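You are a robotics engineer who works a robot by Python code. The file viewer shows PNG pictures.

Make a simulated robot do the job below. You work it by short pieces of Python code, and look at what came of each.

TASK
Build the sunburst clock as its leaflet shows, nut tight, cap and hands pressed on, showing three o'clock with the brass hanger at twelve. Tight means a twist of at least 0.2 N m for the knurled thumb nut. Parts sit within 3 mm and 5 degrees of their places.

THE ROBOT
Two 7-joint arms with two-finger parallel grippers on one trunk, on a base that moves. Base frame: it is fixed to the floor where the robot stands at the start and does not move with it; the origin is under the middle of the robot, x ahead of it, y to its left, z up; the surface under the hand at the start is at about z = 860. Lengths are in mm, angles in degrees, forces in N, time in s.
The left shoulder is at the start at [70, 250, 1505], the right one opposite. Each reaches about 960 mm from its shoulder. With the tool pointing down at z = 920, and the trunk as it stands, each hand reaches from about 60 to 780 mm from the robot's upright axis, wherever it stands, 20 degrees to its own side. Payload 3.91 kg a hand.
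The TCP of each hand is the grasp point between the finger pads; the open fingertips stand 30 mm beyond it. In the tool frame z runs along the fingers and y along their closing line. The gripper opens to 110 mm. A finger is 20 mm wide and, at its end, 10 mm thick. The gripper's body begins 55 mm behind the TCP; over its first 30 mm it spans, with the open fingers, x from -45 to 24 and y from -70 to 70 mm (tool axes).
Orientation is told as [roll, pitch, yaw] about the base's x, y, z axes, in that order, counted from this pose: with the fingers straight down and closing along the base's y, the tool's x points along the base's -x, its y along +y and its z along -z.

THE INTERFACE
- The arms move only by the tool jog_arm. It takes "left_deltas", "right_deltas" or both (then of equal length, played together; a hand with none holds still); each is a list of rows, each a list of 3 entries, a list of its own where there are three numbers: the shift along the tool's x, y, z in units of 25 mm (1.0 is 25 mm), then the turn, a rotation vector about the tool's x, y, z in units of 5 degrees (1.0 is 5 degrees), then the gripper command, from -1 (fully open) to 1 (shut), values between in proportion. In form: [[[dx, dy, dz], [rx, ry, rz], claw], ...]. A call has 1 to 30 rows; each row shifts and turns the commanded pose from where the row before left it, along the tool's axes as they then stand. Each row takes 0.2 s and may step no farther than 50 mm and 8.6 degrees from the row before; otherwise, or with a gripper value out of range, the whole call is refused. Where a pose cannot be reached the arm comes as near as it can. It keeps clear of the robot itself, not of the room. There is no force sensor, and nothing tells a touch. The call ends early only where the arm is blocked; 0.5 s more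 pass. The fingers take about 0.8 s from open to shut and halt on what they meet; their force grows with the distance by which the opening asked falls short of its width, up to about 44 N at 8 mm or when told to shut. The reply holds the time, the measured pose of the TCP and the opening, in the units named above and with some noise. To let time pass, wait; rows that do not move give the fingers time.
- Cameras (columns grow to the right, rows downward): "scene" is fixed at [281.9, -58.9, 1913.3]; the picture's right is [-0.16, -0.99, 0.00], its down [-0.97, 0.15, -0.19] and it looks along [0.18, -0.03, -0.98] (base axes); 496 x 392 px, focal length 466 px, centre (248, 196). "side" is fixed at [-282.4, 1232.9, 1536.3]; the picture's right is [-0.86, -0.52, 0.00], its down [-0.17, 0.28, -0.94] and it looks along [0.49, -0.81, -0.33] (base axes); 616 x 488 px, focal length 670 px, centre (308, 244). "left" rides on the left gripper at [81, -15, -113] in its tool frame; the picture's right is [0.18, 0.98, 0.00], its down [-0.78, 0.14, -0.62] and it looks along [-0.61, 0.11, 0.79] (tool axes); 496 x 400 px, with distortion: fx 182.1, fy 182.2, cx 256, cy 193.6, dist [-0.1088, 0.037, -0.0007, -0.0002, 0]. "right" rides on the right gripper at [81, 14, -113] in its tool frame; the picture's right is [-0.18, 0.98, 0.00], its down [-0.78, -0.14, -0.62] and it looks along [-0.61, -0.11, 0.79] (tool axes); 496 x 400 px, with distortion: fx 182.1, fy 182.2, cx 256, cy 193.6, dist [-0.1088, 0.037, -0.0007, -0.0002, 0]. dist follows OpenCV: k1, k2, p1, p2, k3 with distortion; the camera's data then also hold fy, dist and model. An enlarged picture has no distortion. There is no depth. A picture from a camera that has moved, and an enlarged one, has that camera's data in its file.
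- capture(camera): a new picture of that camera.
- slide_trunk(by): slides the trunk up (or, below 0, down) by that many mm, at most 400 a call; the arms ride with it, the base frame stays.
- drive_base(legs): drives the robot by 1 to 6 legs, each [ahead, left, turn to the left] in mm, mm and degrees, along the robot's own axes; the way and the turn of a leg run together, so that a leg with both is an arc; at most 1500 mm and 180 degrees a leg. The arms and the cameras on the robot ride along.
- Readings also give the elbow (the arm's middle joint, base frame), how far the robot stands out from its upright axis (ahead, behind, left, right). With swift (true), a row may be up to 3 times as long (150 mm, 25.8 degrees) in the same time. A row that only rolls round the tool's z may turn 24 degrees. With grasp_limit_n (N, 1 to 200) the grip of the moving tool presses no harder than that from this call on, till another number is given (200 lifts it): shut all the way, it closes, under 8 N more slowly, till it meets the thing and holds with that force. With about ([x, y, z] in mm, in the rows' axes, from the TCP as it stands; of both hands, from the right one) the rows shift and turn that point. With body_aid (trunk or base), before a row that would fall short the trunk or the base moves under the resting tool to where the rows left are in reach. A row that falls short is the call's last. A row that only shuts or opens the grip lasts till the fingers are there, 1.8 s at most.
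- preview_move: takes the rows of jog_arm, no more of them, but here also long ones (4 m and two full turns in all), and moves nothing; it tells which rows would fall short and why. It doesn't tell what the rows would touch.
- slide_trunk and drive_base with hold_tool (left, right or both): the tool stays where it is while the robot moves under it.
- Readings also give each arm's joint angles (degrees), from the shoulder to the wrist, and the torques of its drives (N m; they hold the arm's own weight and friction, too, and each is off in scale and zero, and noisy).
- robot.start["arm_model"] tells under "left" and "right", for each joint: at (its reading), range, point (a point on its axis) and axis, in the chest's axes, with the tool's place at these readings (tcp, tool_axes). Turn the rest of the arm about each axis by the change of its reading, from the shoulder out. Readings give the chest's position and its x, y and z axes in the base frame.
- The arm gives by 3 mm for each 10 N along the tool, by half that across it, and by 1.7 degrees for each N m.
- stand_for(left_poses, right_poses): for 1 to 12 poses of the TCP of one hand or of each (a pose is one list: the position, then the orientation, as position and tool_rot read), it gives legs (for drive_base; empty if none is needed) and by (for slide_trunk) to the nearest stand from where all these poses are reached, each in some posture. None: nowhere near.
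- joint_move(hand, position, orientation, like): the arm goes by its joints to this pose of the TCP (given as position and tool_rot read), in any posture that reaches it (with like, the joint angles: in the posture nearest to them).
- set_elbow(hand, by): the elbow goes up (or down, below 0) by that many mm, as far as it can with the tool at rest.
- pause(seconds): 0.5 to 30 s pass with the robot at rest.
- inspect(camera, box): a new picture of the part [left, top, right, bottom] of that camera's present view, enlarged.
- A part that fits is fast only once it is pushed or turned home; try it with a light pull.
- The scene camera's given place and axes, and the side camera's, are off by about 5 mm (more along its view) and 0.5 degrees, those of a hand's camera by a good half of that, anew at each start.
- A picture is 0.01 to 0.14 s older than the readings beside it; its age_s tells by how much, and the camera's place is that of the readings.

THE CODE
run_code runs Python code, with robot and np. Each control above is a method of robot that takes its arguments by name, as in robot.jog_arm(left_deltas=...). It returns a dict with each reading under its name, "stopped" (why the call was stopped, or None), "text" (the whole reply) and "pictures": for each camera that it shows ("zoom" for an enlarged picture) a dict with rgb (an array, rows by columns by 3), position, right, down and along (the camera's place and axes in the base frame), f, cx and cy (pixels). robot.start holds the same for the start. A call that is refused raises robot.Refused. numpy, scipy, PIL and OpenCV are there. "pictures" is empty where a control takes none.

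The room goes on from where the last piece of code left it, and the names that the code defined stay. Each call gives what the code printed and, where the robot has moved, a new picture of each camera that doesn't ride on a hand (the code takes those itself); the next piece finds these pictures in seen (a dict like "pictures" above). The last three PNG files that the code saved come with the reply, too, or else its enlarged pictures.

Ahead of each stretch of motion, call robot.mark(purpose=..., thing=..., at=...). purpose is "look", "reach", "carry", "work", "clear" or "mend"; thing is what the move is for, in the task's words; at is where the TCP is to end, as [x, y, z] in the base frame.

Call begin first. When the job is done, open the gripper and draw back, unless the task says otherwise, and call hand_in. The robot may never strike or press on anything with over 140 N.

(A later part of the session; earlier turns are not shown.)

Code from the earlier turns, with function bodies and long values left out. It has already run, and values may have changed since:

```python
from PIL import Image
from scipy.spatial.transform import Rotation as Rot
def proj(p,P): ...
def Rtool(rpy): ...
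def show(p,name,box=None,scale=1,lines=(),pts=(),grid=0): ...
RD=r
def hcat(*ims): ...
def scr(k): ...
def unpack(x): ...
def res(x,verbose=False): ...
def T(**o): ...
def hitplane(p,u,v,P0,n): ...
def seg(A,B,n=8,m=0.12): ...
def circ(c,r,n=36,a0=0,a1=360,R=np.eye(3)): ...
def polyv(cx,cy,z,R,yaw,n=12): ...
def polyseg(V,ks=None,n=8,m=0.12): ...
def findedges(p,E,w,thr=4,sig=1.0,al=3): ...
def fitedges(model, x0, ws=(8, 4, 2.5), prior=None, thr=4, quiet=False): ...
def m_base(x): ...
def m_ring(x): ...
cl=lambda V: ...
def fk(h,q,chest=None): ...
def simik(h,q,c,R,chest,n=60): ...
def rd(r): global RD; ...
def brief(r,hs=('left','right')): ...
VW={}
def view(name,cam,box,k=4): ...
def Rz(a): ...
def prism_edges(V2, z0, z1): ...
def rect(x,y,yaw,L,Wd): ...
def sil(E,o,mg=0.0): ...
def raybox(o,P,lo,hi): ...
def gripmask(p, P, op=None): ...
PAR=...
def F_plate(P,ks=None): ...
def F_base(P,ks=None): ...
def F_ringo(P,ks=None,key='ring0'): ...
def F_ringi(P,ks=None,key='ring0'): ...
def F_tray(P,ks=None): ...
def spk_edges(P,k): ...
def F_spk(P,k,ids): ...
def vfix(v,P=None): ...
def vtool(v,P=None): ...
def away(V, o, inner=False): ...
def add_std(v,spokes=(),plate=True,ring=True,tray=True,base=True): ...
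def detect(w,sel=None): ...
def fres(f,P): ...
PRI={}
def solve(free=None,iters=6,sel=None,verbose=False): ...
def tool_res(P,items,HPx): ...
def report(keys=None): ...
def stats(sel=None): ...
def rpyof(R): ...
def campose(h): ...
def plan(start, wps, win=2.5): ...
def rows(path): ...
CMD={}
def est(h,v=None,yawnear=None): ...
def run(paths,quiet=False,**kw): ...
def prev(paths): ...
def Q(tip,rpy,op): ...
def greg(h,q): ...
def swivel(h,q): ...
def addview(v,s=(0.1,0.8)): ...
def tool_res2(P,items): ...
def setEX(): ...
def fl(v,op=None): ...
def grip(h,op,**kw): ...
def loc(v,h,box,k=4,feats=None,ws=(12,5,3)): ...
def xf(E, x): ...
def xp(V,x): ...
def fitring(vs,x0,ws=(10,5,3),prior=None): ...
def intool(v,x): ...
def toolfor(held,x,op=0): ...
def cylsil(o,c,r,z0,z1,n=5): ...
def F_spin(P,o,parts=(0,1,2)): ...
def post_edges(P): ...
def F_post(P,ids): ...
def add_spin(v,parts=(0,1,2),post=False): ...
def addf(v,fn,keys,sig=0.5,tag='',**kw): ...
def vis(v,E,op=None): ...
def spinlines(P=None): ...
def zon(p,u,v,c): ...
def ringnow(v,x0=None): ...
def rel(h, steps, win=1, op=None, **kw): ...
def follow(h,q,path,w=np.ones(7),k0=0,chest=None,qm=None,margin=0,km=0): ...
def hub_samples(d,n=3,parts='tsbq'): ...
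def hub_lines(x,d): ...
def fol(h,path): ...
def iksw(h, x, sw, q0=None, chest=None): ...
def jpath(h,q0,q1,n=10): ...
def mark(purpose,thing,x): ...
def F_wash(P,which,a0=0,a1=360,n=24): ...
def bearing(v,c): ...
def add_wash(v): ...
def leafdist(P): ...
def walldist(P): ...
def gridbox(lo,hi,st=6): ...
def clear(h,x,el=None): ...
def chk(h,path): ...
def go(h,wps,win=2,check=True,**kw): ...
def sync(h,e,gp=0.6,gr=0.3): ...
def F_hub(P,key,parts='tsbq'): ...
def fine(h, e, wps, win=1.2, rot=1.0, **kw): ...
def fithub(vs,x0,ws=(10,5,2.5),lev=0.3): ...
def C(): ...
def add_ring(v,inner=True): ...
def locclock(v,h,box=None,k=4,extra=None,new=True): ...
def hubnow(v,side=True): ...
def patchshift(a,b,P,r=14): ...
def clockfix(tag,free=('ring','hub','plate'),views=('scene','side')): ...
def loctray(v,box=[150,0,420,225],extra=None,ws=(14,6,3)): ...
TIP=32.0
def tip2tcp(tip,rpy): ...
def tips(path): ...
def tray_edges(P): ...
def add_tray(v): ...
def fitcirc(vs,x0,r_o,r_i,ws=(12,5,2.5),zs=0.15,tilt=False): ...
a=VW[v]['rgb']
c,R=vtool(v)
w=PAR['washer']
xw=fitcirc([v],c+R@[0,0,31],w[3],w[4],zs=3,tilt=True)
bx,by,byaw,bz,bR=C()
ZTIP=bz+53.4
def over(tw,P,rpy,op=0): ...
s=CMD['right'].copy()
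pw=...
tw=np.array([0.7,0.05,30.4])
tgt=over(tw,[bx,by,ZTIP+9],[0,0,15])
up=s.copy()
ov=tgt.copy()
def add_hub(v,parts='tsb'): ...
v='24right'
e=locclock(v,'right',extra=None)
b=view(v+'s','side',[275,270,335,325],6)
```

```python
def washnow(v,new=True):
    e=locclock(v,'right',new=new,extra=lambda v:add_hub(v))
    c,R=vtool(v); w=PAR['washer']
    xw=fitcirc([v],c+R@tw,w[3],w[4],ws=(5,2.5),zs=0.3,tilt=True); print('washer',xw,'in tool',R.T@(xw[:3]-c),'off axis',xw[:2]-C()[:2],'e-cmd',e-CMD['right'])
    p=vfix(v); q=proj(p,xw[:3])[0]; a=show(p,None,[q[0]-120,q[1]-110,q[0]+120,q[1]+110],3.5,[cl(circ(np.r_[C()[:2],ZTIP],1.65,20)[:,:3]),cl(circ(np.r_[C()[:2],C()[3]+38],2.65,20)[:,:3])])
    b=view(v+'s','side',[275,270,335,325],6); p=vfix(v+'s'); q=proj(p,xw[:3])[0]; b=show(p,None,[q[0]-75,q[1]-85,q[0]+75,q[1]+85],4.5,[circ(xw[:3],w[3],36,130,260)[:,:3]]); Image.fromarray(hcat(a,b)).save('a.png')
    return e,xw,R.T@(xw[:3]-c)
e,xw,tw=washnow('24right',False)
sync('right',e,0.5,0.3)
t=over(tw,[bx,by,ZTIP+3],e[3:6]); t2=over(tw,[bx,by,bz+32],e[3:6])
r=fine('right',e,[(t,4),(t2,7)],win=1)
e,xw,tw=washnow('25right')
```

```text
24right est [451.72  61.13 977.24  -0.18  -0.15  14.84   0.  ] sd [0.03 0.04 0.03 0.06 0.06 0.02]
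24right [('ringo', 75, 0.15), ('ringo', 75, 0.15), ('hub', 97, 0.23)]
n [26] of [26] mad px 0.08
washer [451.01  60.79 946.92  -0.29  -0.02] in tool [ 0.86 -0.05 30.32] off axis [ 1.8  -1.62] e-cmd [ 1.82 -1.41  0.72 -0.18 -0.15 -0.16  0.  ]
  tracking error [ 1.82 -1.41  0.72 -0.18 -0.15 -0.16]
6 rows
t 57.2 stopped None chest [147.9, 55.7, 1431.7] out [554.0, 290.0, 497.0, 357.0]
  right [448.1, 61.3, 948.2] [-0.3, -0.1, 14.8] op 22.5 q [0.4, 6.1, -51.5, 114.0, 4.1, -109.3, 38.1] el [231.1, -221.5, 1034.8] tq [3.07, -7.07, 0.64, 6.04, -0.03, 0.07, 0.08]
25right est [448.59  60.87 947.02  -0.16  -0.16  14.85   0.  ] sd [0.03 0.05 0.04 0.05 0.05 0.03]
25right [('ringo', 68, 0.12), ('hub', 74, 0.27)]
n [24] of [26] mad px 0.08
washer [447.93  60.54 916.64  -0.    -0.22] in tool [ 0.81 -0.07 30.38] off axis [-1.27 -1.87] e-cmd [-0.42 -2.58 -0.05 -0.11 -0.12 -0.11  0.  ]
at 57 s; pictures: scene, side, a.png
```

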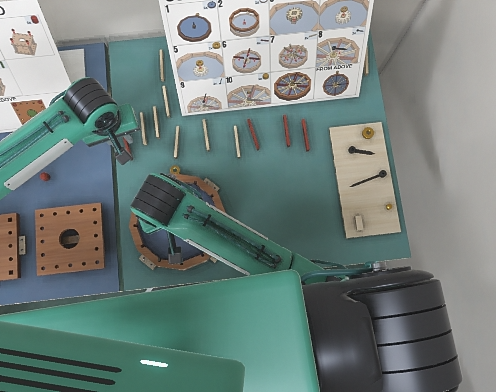

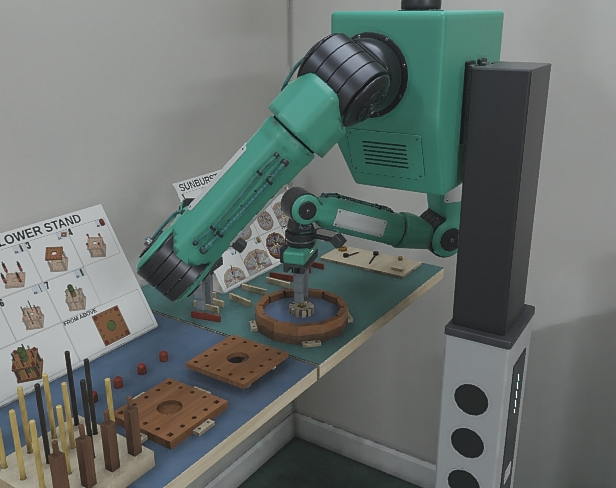

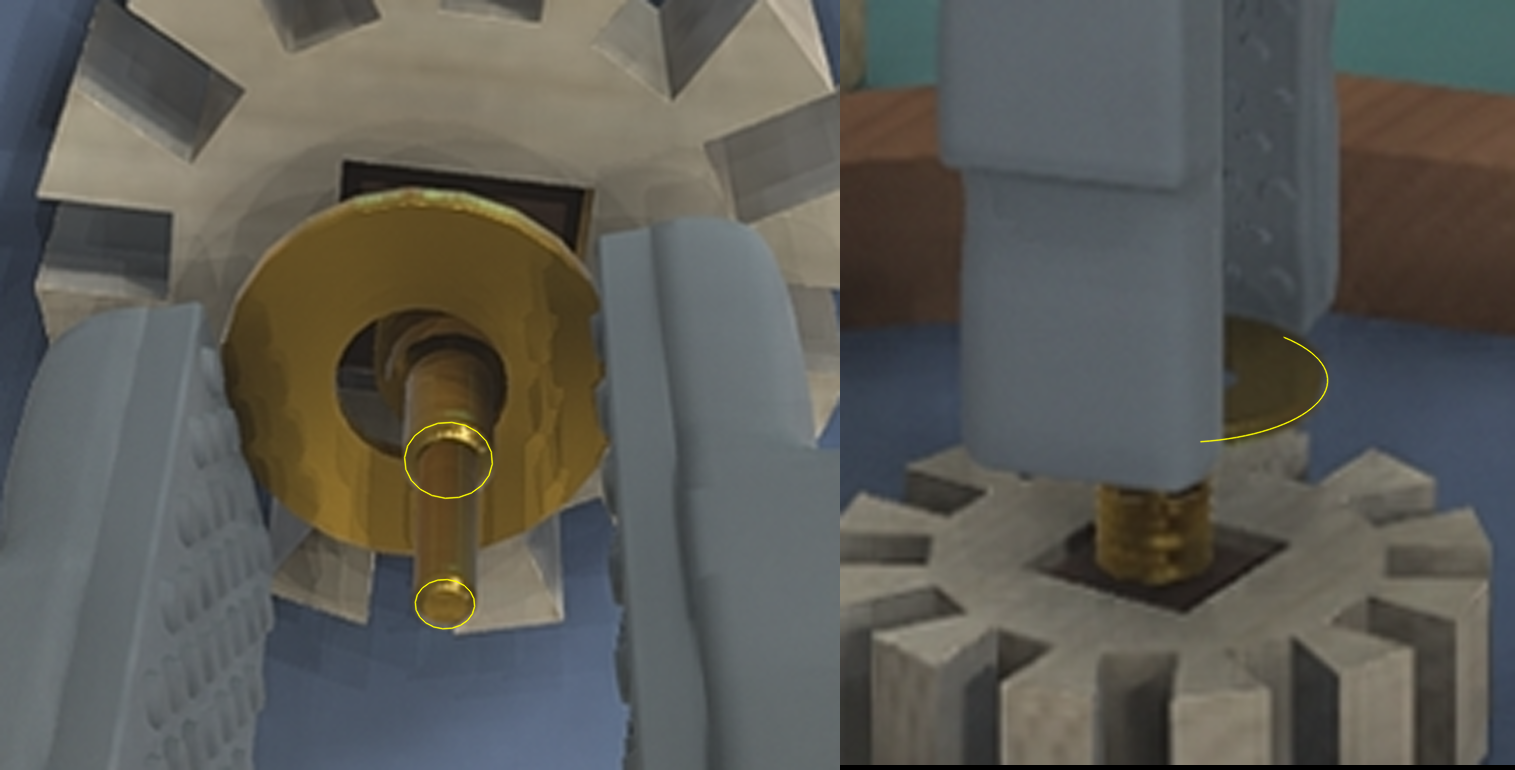

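```python
LOG=[]
_run0=run
def run(paths,quiet=False,**kw):
    q0={h:list(RD[h+'_joint angles']) for h in paths}
    r=_run0(paths,quiet,**kw)
    for h,p in paths.items(): LOG.append(dict(h=h,path=p.copy(),q0=q0[h],q1=list(r[h+'_joint angles']),rd=r,e=None))
    return r
def logest(h,e):
    for L in LOG[::-1]:
        if L['h']==h: L['e']=e.copy(); break
r=rel('right',[([1.25,1.85,-0.8],1.6)],win=0.6)
e,xw,tw=washnow('26right'); logest('right',e)
```

```text
2 rows
t 57.8 stopped None chest [147.9, 55.7, 1431.7] out [554.0, 290.0, 497.0, 355.0]
  right [449.5, 63.1, 946.2] [-0.3, 0.0, 14.8] op 22.5 q [0.6, 5.9, -51.5, 113.5, 4.1, -109.2, 38.1] el [231.7, -222.8, 1033.4] tq [3.63, -8.09, 0.91, 5.69, -0.05, 0.05, 0.08]
26right est [450.09  62.54 945.81  -0.16  -0.12  14.85   0.  ] sd [0.03 0.04 0.04 0.05 0.05 0.03]
26right [('ringo', 69, 0.16), ('hub', 73, 0.25)]
n [21] of [25] mad px 0.07
washer [449.32  62.22 915.53  -0.2   -0.51] in tool [ 0.89 -0.03 30.28] off axis [ 0.11 -0.18] e-cmd [-0.17 -2.76 -0.46 -0.11 -0.07 -0.1   0.  ]
at 58 s; pictures: scene, side, a.png
```

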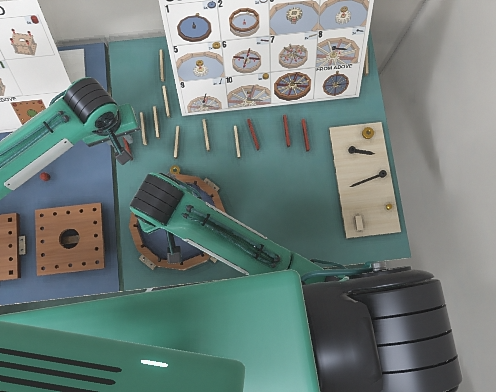

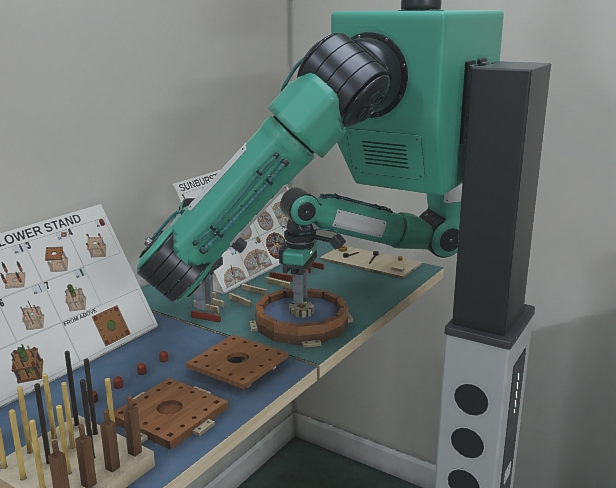

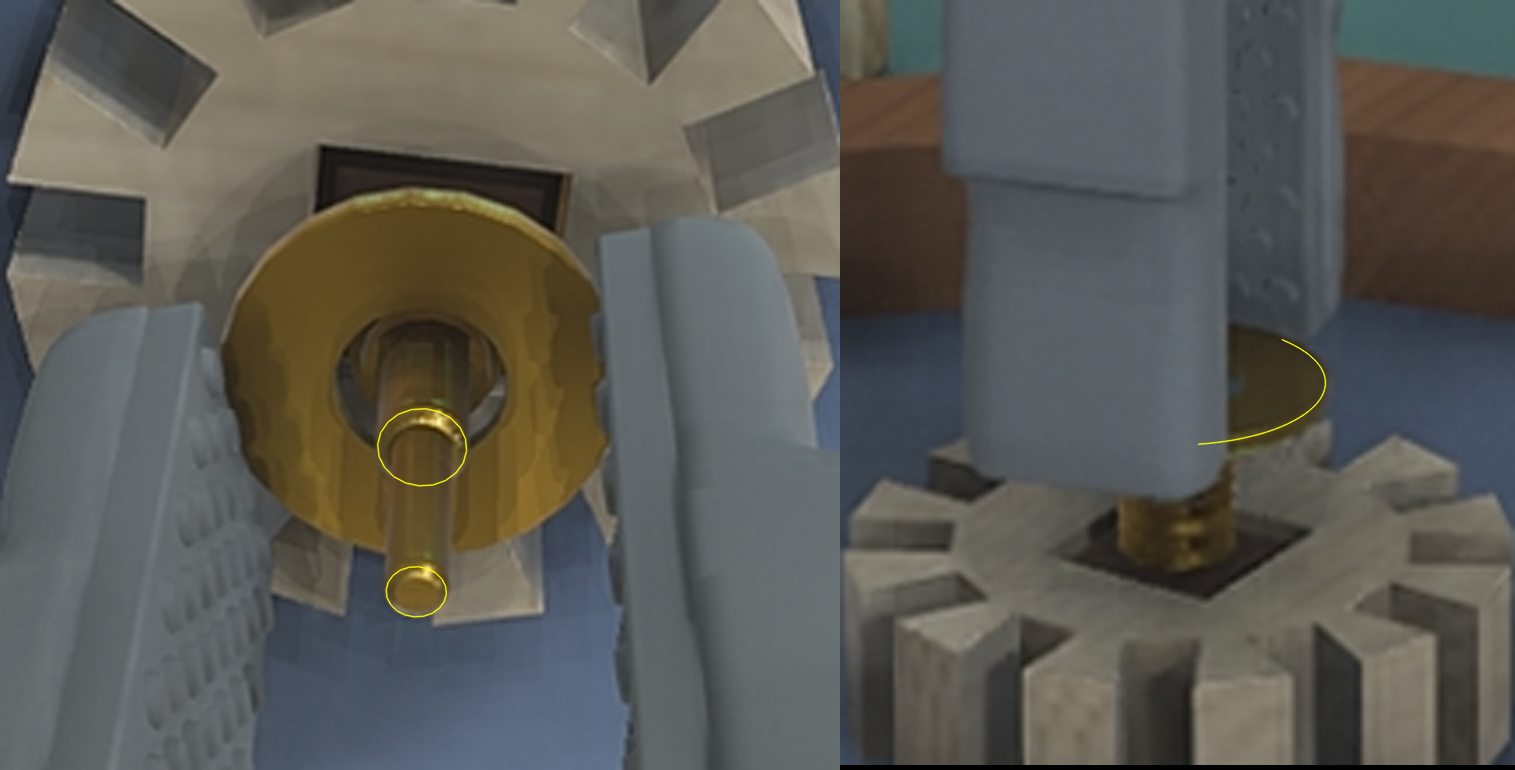

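```python
r=rel('right',[([-0.05,0.2,-6],3)],win=0.6)
e,xw,tw=washnow('27right'); logest('right',e)
```

```text
3 rows
t 58.9 stopped None chest [147.9, 55.7, 1431.7] out [554.0, 290.0, 497.0, 356.0]
  right [449.9, 62.9, 938.7] [-0.3, 0.0, 14.8] op 22.5 q [0.4, 6.1, -51.5, 112.7, 4.0, -108.1, 38.0] el [232.6, -220.8, 1033.4] tq [3.02, -7.18, 1.08, 6.14, 0.07, 0.18, 0.04]
27right est [450.56  62.5  939.18  -0.19  -0.11  14.87   0.  ] sd [0.03 0.04 0.03 0.05 0.04 0.03]
27right [('ringo', 67, 0.2), ('hub', 76, 0.32)]
n [24] of [26] mad px 0.11
washer [449.99  62.08 908.94  -0.88   4.09] in tool [ 0.72 -0.17 30.24] off axis [ 0.78 -0.33] e-cmd [ 0.35 -3.   -1.09 -0.13 -0.06 -0.09  0.  ]
at 59 s; pictures: scene, side, a.png
```

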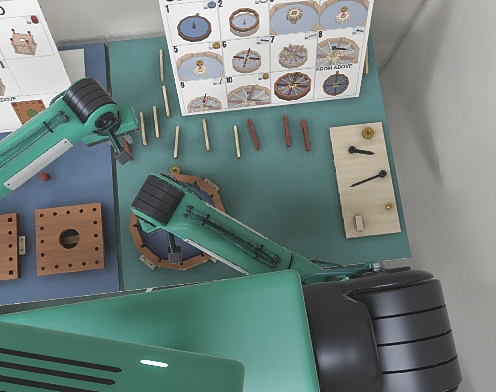

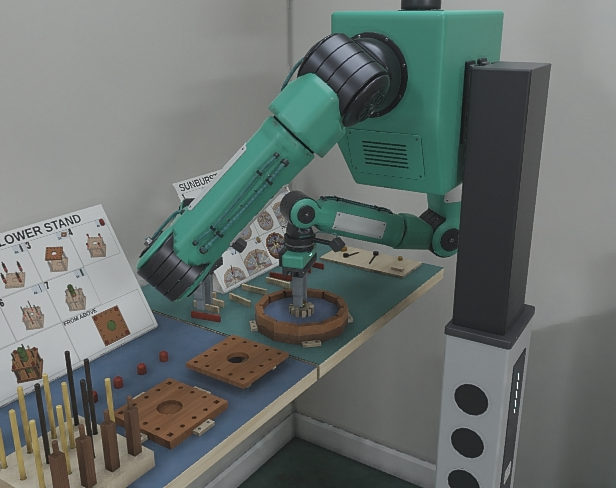

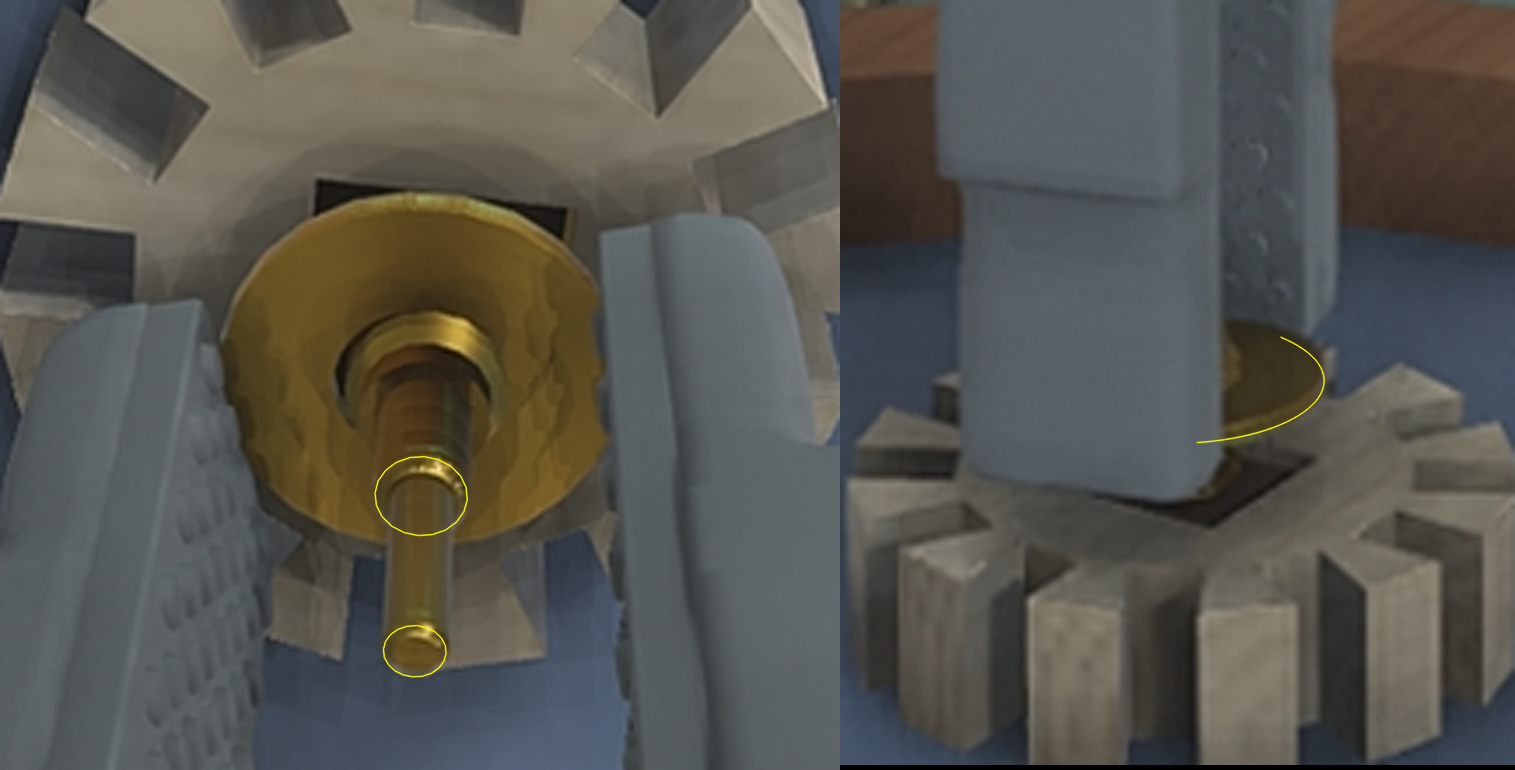

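```python
r=rel('right',[([-0.7,0.35,-1],1.5),([-0.8,0.45,-5.8],3)],win=0.6)
e,xw,tw=washnow('28right'); logest('right',e)
```

```text
3 rows
t 59.7 stopped None chest [147.8, 55.6, 1431.7] out [554.0, 290.0, 497.0, 356.0]
  right [450.2, 63.0, 934.0] [-0.3, 0.0, 14.9] op 22.5 q [0.3, 6.2, -51.5, 112.0, 3.9, -107.2, 38.0] el [228.1, -220.2, 1034.0] tq [3.06, -7.18, 1.13, 5.57, 0.05, 0.13, 0.01]
28right est [450.33  62.94 933.76  -0.18  -0.14  14.86   0.  ] sd [0.03 0.04 0.03 0.04 0.04 0.03]
28right [('ringo', 65, 0.19), ('hub', 73, 0.27)]
n [24] of [25] mad px 0.23
washer [450.13  62.86 903.42  -3.03   6.62] in tool [ 0.29  0.07 30.34] off axis [0.92 0.46] e-cmd [ 0.92 -3.01 -0.72 -0.12 -0.1  -0.09  0.  ]
at 60 s; pictures: scene, side, a.png
```

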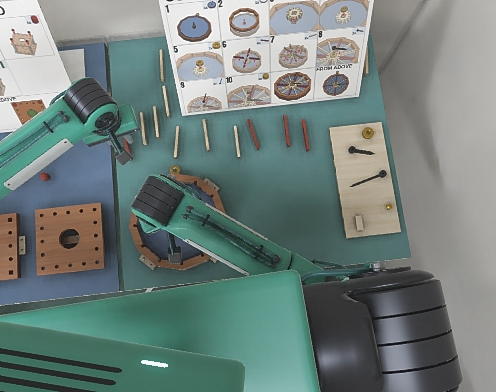

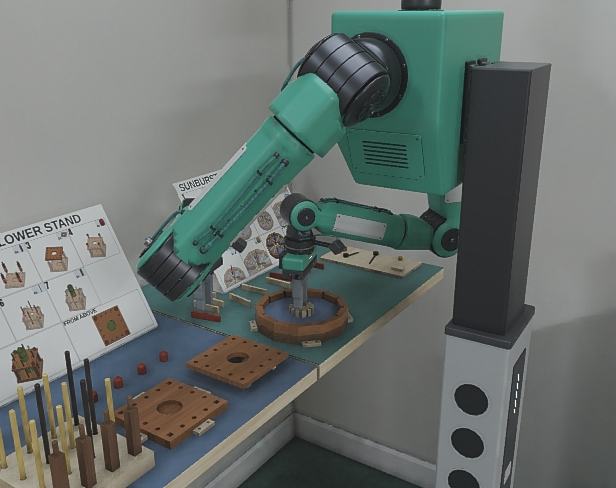

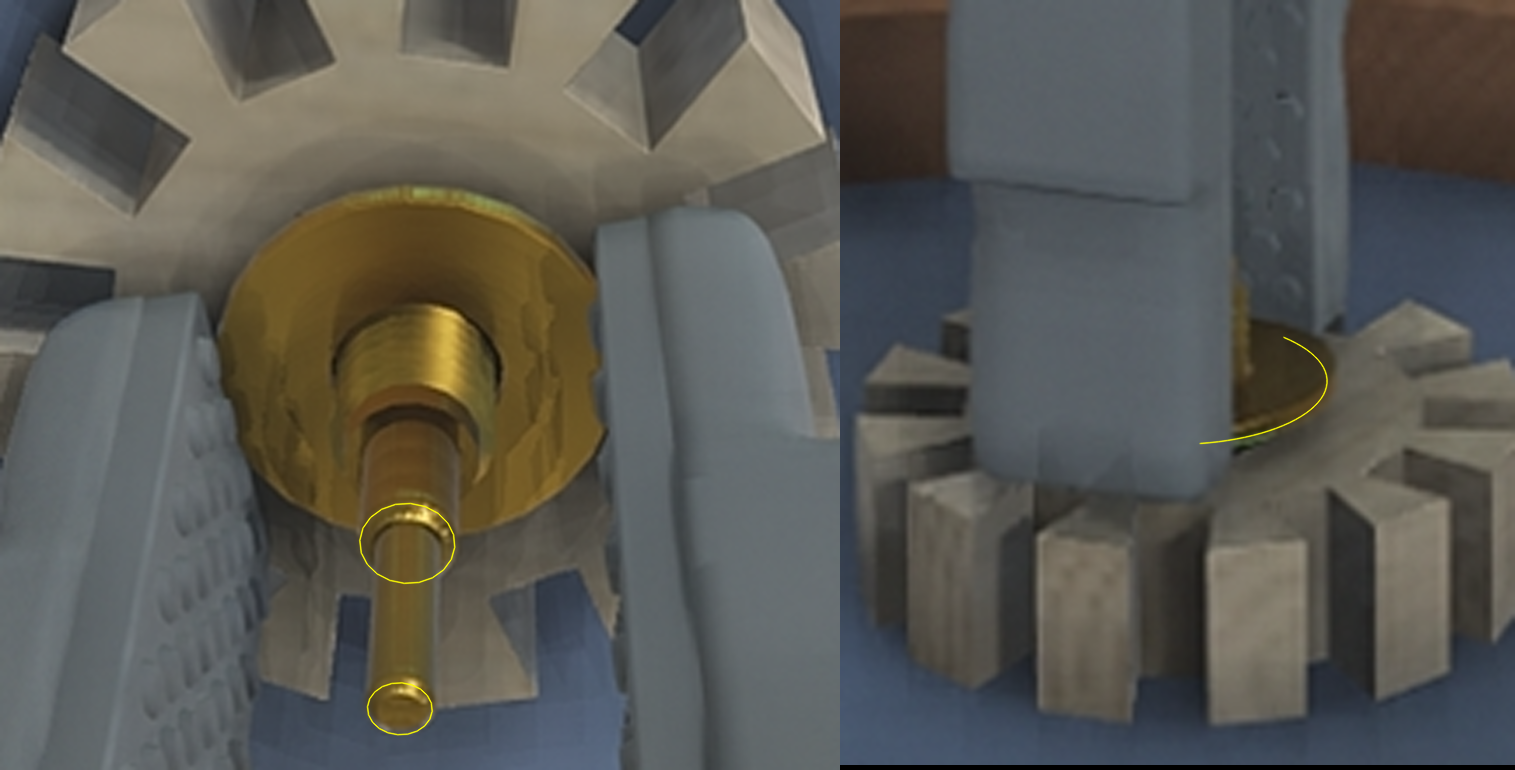

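```python
mark('clear','washer',CMD['right']+[0,0,30,0,0,0,0])
r=grip('right',38,grasp_limit_n=200)
p=view('29right','right',[190,100,310,215],5); a=p['rgb']
p=view('29scene','scene',[325,118,410,245],6); p2=view('29side','side',[318,238,425,280],6); Image.fromarray(hcat(a,p['rgb'])).save('a.png'); show(p2,'b.png',None,2);
show(vfix('1right'),'c.png',[60,20,460,540],2.5);
```

```text
at 60 s; pictures: scene, side, a.png, b.png, c.png
```

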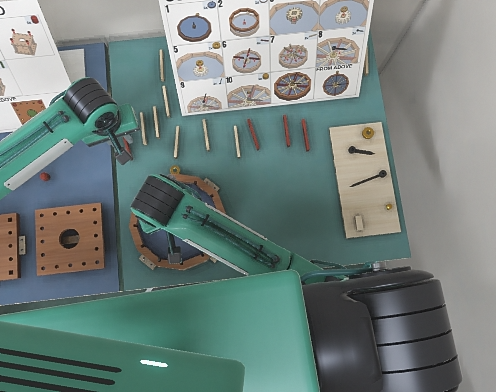

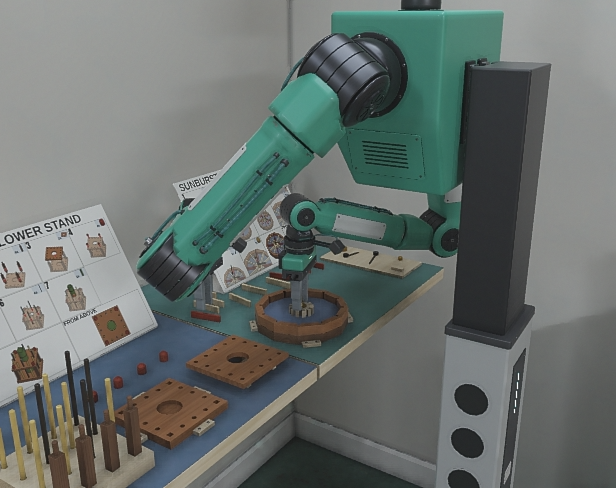

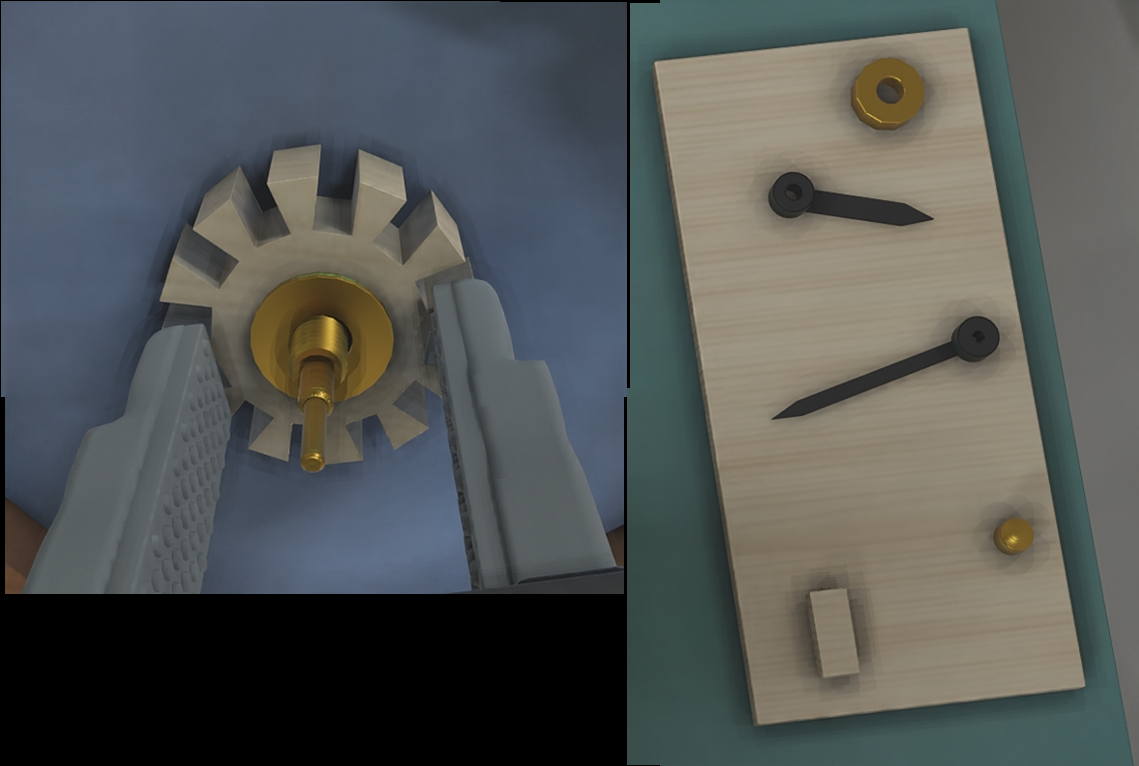

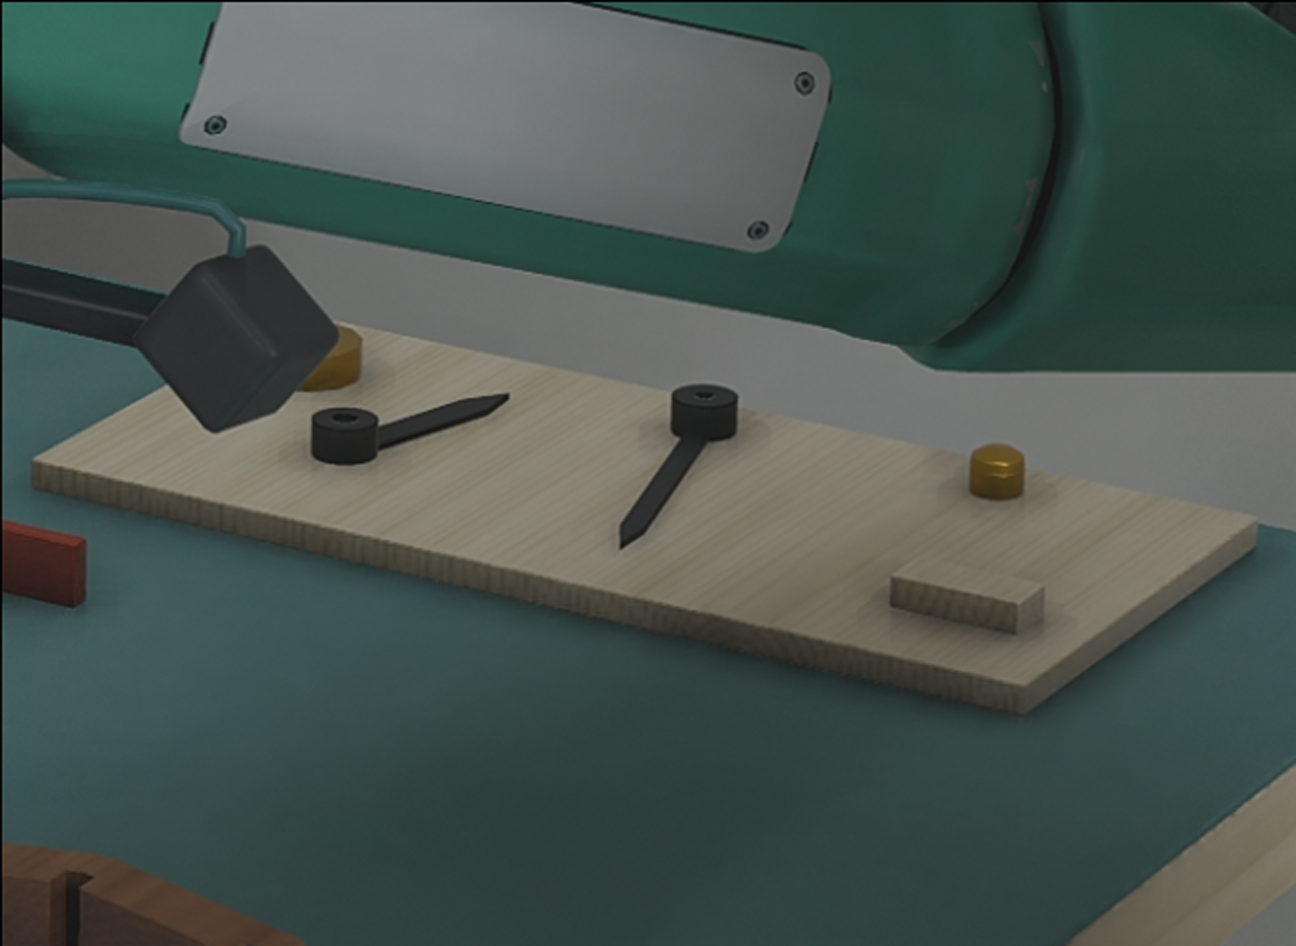

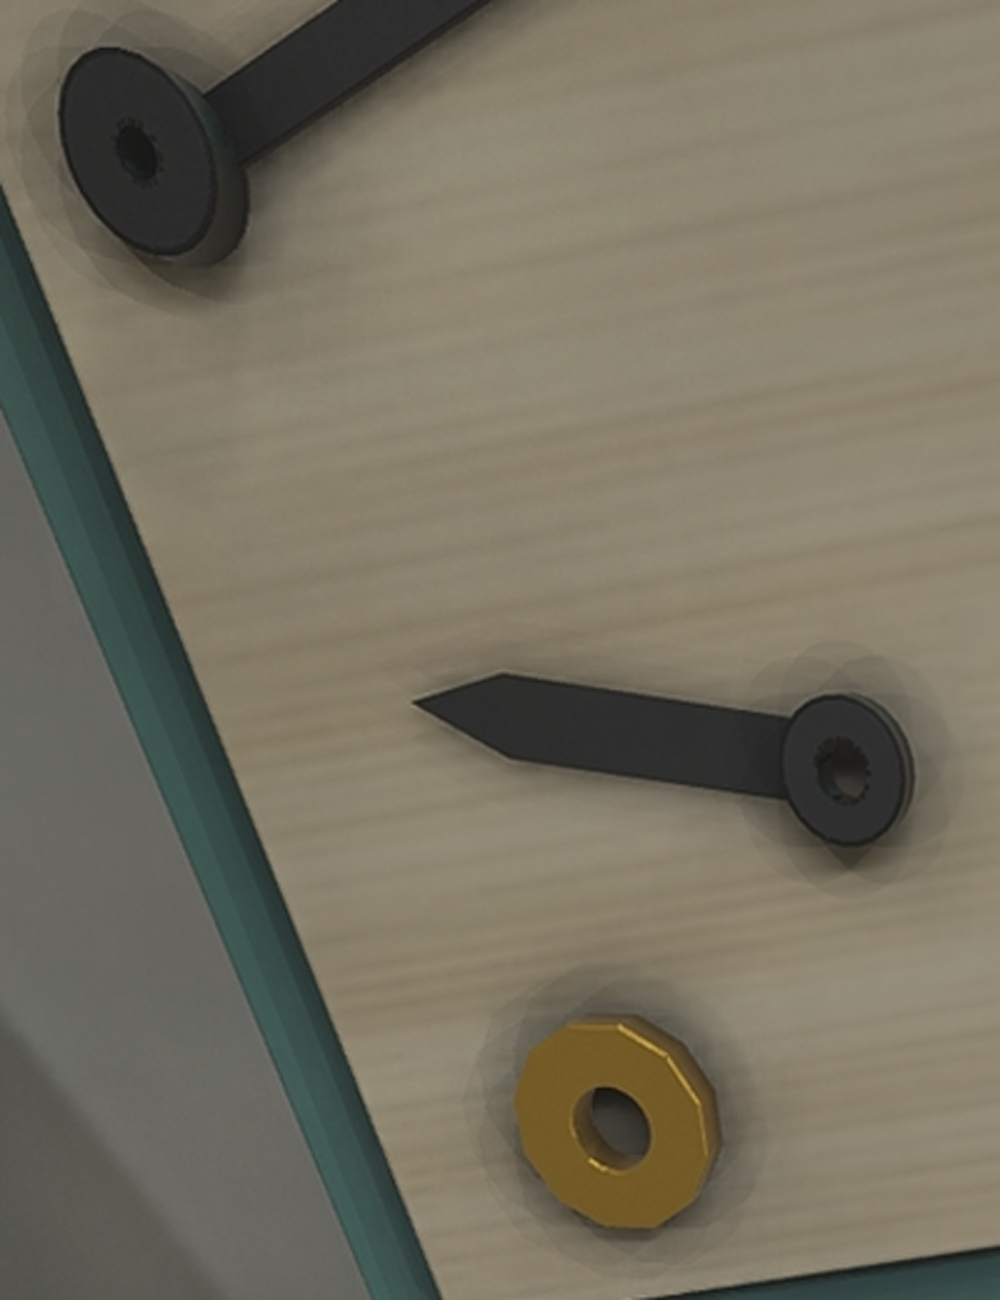

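```python
def nut_E(d,o_local):
    Rn,Hn,rh=d; V=polyv(0,0,0,Rn,0)[::-1,:2]; E=prism_edges(V,-Hn,0); return E
def nut_samples(d,ids,b):
    E=nut_E(d,None); return np.vstack([seg(E[i][0],E[i][1],3,0.25) for i in ids if i%3!=2]+[circ(np.zeros(3),d[2],12,b-80,b+80)])
def nutsets(vs,x0,d):
    sets=[]
    for u in vs:
        p=vfix(u); R=Rot.from_euler('xyz',x0[3:6],degrees=True).as_matrix(); ol=R.T@(p['position']-x0[:3]); ids=sil(nut_E(d,None),ol); b=np.degrees(np.arctan2(ol[1],ol[0]))
        m=vis(u,xf(nut_samples(d,ids,b),x0)); sets.append((p,ids,b,m))
    return sets
best=None
for y0 in(0,10,20):
    x0=np.array([587.3,-394.6,875,0,0,y0]); d0=np.array([13.5,9,5.]); sets=nutsets(['1right','9right','0right','0side'],x0,d0)
    xn=fitedges(lambda x:[(p,xf(nut_samples(x[4:],ids,b)[m],np.r_[x[:3],0,0,x[3]])) for p,ids,b,m in sets],[*x0[:3],y0,*d0],(6,3,2)); print(xn)
ND=xn[4:].copy()
x0=np.r_[xn[:3],0,0,xn[3]]; sets=nutsets(['29scene'],x0,ND)
x2=fitedges(lambda x:[(p,xf(nut_samples(ND,ids,b)[m],np.r_[x[:2],xn[2],0,0,x[2]])) for p,ids,b,m in sets],[xn[0]+1,xn[1],xn[3]],(6,3,2)); print(x2)
add_tray('29scene'); add_tray('29side'); PRI['tray']=(PAR['tray'].copy(),np.array([5,5,3,1e-3,1e-3,1e-3])); print(PAR['tray'])
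for w_ in(10,4,2.5): detect(w_,lambda f:f['v'] in('29scene','29side')); solve(['tray'],4,sel=lambda f:f['v'] in('29scene','29side'))
print(PAR['tray'])
NUT=np.r_[x2[:2],xn[2],0,0,x2[2]]
def nut_lines(x,d=None):
    d=ND if d is None else d
    return [cl(xp(polyv(0,0,0,d[0],0),x)),cl(xp(circ(np.zeros(3),d[2])[:,:3],x))]
p=vfix('1right'); q=proj(p,xn[:3])[0]; show(p,'a.png',[q[0]-70,q[1]-70,q[0]+70,q[1]+70],5,nut_lines(x0));
```

```text
n [48, 0, 48, 48] of [48, 0, 48, 48] mad px 0.13
[ 587.63 -394.56  875.15    3.61   13.46    8.8     5.15]
n [48, 0, 48, 48] of [48, 0, 48, 48] mad px 0.13
[ 587.63 -394.55  875.13    3.67   13.47    8.77    5.14]
n [48, 0, 48, 48] of [48, 0, 48, 48] mad px 0.18
[ 587.62 -394.54  875.22   28.71   13.55    8.84    5.18]
n [48] of [48] mad px 0.2
[ 589.13 -393.78   33.83]
[ 483.91 -366.21   -2.15  866.03  258.96  123.33]
[ 485.48 -365.21   -2.22  866.03  258.96  123.33]
at 60 s; pictures: a.png
```

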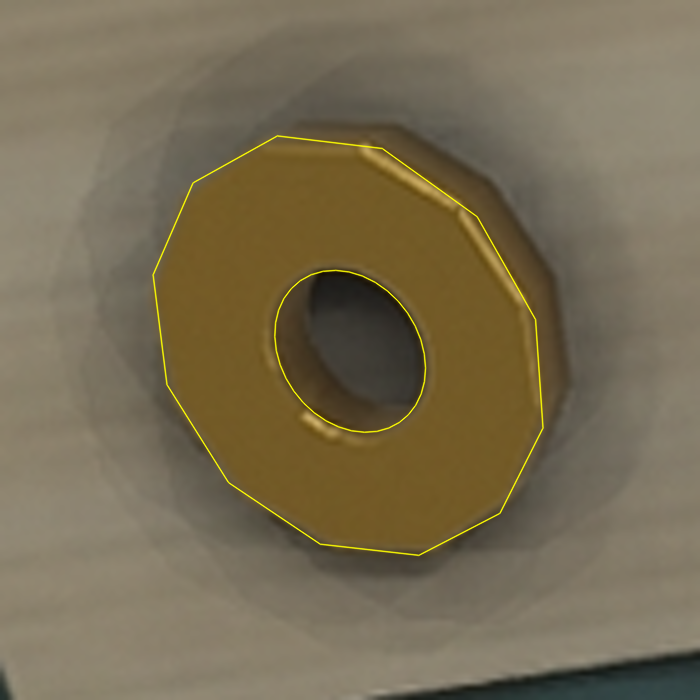

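```python
ND=np.array([13.47,8.8,5.15]); NUT=np.array([589.13,-393.8,875.1,0,0,3.75])
CMD['right'][:3]+=[0.5,-1.5,-0.3]
s=CMD['right'].copy(); up=s.copy(); up[2]+=44; up[6]=40
for yw in(-41.25,-11.25):
    t=Q([*NUT[:2],NUT[2]+14],[0,0,yw],38); pw=plan(s,[(up,20),(t,42)],win=2); o=chk('right',pw)
print((tips(pw)-[bx,by,0]).round(0))
```

```text
right elbow y [-221. -219. -219. -235. -261. -287. -311. -334. -355. -373. -388. -400. -410. -417. -421. -423.] 
  end q [ -3.  35.  -1.  99.  35. -94.  48.] swivel -46.0 q min [  -5.    6.  -52.   99.    4. -113.   38.] max [  2.  35.  -1. 122.  35. -94.  48.]
  clear {'fing': 72, 'body': 71, 'flange': 119, 'cam': 163, 'wrist': 121, 'arm': 87} lowest tip 889.1
right elbow y [-221. -219. -220. -237. -267. -298. -328. -356. -381. -403. -421. -436. -448. -457. -463. -465.] 
  end q [ -2.  43. -10.  99.  42. -88.  24.] swivel -57.0 q min [  -3.    6.  -52.   99.    4. -113.   24.] max [  2.  43. -10. 122.  42. -88.  39.]
  clear {'fing': 82, 'body': 89, 'flange': 119, 'cam': 177, 'wrist': 121, 'arm': 45} lowest tip 889.1
[[   1.    2.  902.]
 [   1.    2.  907.]
 [   1.    2.  921.]
 [   2.   -3.  937.]
 [  10.  -27.  942.]
 [  21.  -65.  938.]
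 [  33. -104.  933.]
 [  45. -144.  928.]
 [  57. -183.  923.]
 [  69. -222.  918.]
 [  81. -261.  913.]
 [  92. -300.  909.]
 [ 104. -339.  904.]
 [ 116. -378.  899.]
 [ 128. -417.  894.]
 [ 137. -446.  890.]
 [ 140. -456.  889.]]
at 60 s; pictures: none, as the robot has not moved
```

```python
up=s.copy(); up[2]+=51; up[6]=40
t=Q([*NUT[:2],NUT[2]+14],[0,0,-41.25],38); m=up+(t-up)*0.14; m[2]=up[2]
pw=plan(s,[(up,22),(m,42),(t,42)],win=2); print((tips(pw)-[bx,by,0]).round(0)[:7])
mark('reach','knurled thumb nut',t-[0,0,21,0,0,0,0])
r=run({'right':pw})
def fitnut(vs,x0,ws=(10,4,2.5),zs=0.2,lev=0.3):
    sets=nutsets(vs,x0,ND)
    return fitedges(lambda x:[(p,xf(nut_samples(ND,ids,b)[m],x)) for p,ids,b,m in sets],x0,ws,prior=lambda x:np.r_[(x[2]-x0[2])/zs,(x[3:5]-x0[3:5])/lev]*0.3)
PAR['nut']=NUT.copy()
def add_nut(v):
    (p,ids,b,m),=nutsets([v],PAR['nut'],ND); addf(v,lambda P:xf(nut_samples(ND,ids,b),P['nut']),['nut'],tag='nut')
def loctray(v,box=[130,0,420,225],extra=None,ws=(16,6,3)):
    view(v,'right',box,4); addview(v); add_tray(v)
    if extra: extra(v)
    for w in ws: detect(w,lambda f:f['v']==v); solve(['d'+v],4)
    e=est('right',v); print(v,'est',e,'sd',solve.sd['d'+v],'\n e-cmd',e-CMD['right']); stats(lambda f:f['v']==v); logest('right',e); return e
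v='30right'; e=loctray(v,extra=add_nut); show(vfix(v),'a.png',None,1,nut_lines(NUT));
```

```text
[[   1.    2.  902.]
 [   1.    2.  907.]
 [   1.    2.  923.]
 [   2.   -2.  943.]
 [   9.  -25.  952.]
 [  20.  -63.  951.]
 [  32. -102.  947.]]
16 rows
t 64.0 stopped None chest [149.2, 53.7, 1434.1] out [554.0, 290.0, 495.0, 509.0]
  right [586.6, -397.3, 920.2] [-0.1, 0.0, -41.4] op 38.6 q [-3.0, 27.4, 5.8, 99.2, 27.6, -97.7, 40.5] el [217.9, -378.7, 1075.9] tq [5.72, 8.86, 5.57, 5.45, 0.07, -0.01, 0.08]
30right est [ 588.09 -394.78  920.07   -0.05   -0.05  -41.36   38.  ] sd [0.07 0.05 0.03 0.07 0.07 0.05] 
 e-cmd [-1.04 -0.98 -1.03 -0.05 -0.05 -0.11  0.  ]
30right [('tray', 63, 0.09), ('nut', 48, 0.13)]
at 64 s; pictures: scene, side, a.png
```

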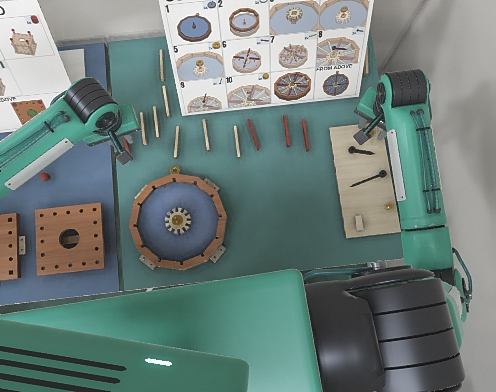

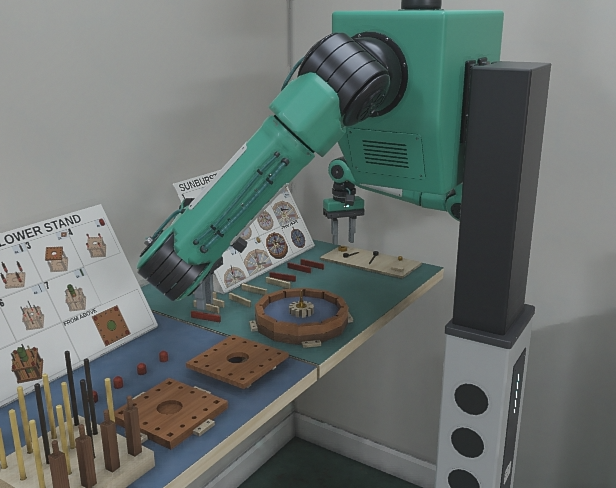

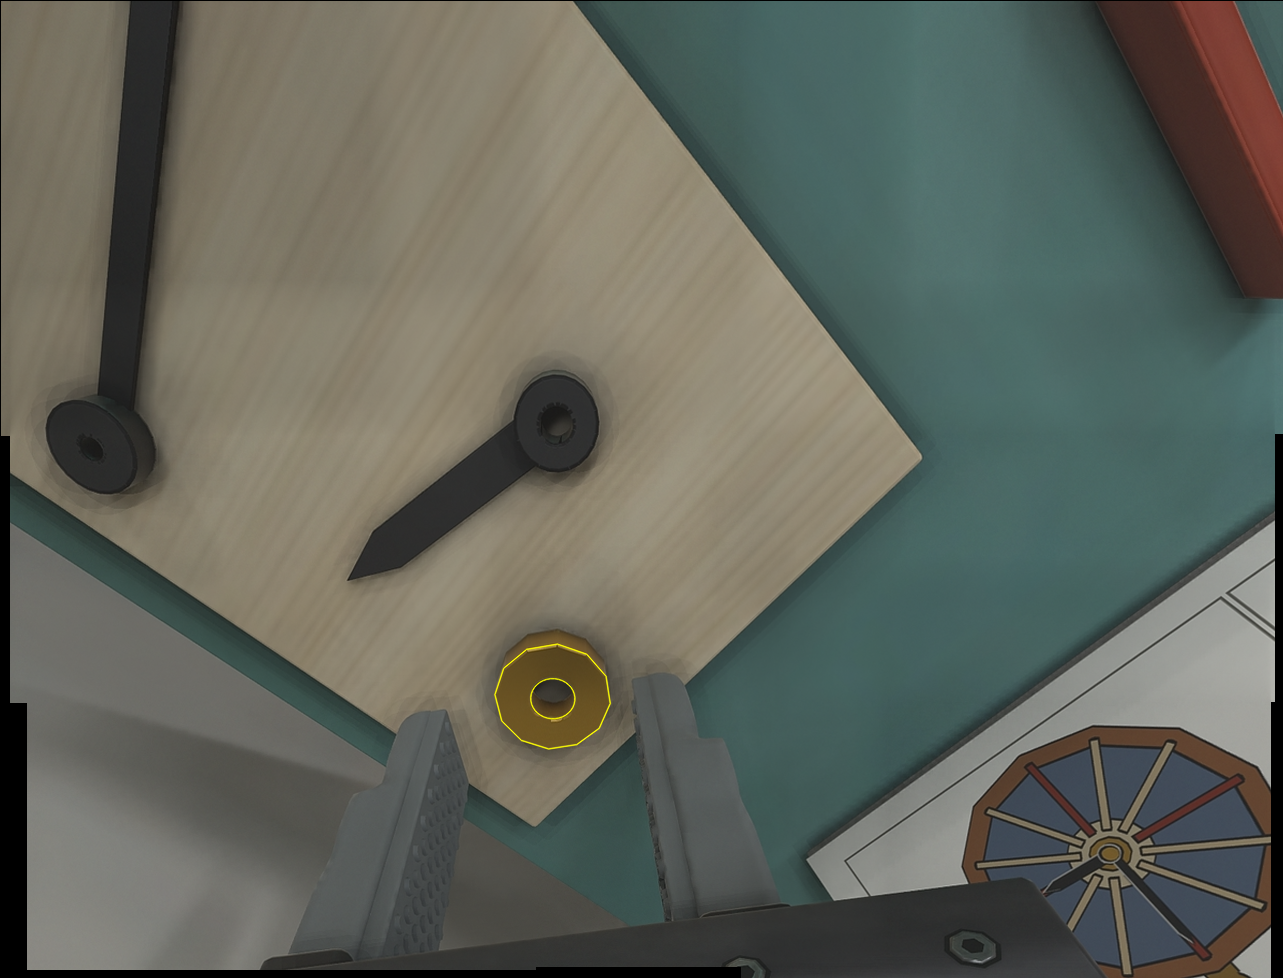

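```python
sync('right',e,0.4,0.3)
r=fine('right',e,[(Q([*NUT[:2],NUT[2]+2],[0,0,-41.25],35),8),(Q([*NUT[:2],NUT[2]-7.2],[0,0,-41.25],34),6)],win=1)
v='31right'; e=loctray(v,extra=add_nut); c,R=vtool(v); print('nut in tool',R.T@(NUT[:3]-c),'tip above tray',e[2]-TIP-866.03)
show(vfix(v),'a.png',[300,550,850,900],1.5);
```

```text
tracking error [-1.04 -0.98 -1.03 -0.05 -0.05 -0.11]
4 rows
t 65.8 stopped None chest [149.2, 53.6, 1434.1] out [554.0, 290.0, 495.0, 505.0]
  right [586.9, -391.8, 900.0] [-0.1, 0.1, -41.4] op 35.0 q [-3.1, 26.5, 4.8, 96.9, 26.7, -95.3, 40.2] el [215.6, -373.2, 1076.1] tq [5.62, 8.18, 4.9, 5.21, 0.0, -0.02, 0.07]
31right est [ 587.85 -390.41  900.53   -0.07    0.18  -41.38   34.  ] sd [0.06 0.05 0.03 0.05 0.04 0.04] 
 e-cmd [-1.91  2.8   0.01 -0.1   0.15 -0.21  0.  ]
31right [('tray', 60, 0.05), ('nut', 48, 0.21)]
nut in tool [-3.28 -1.66 25.42] tip above tray 2.5030349216308423
at 66 s; pictures: scene, side, a.png
```

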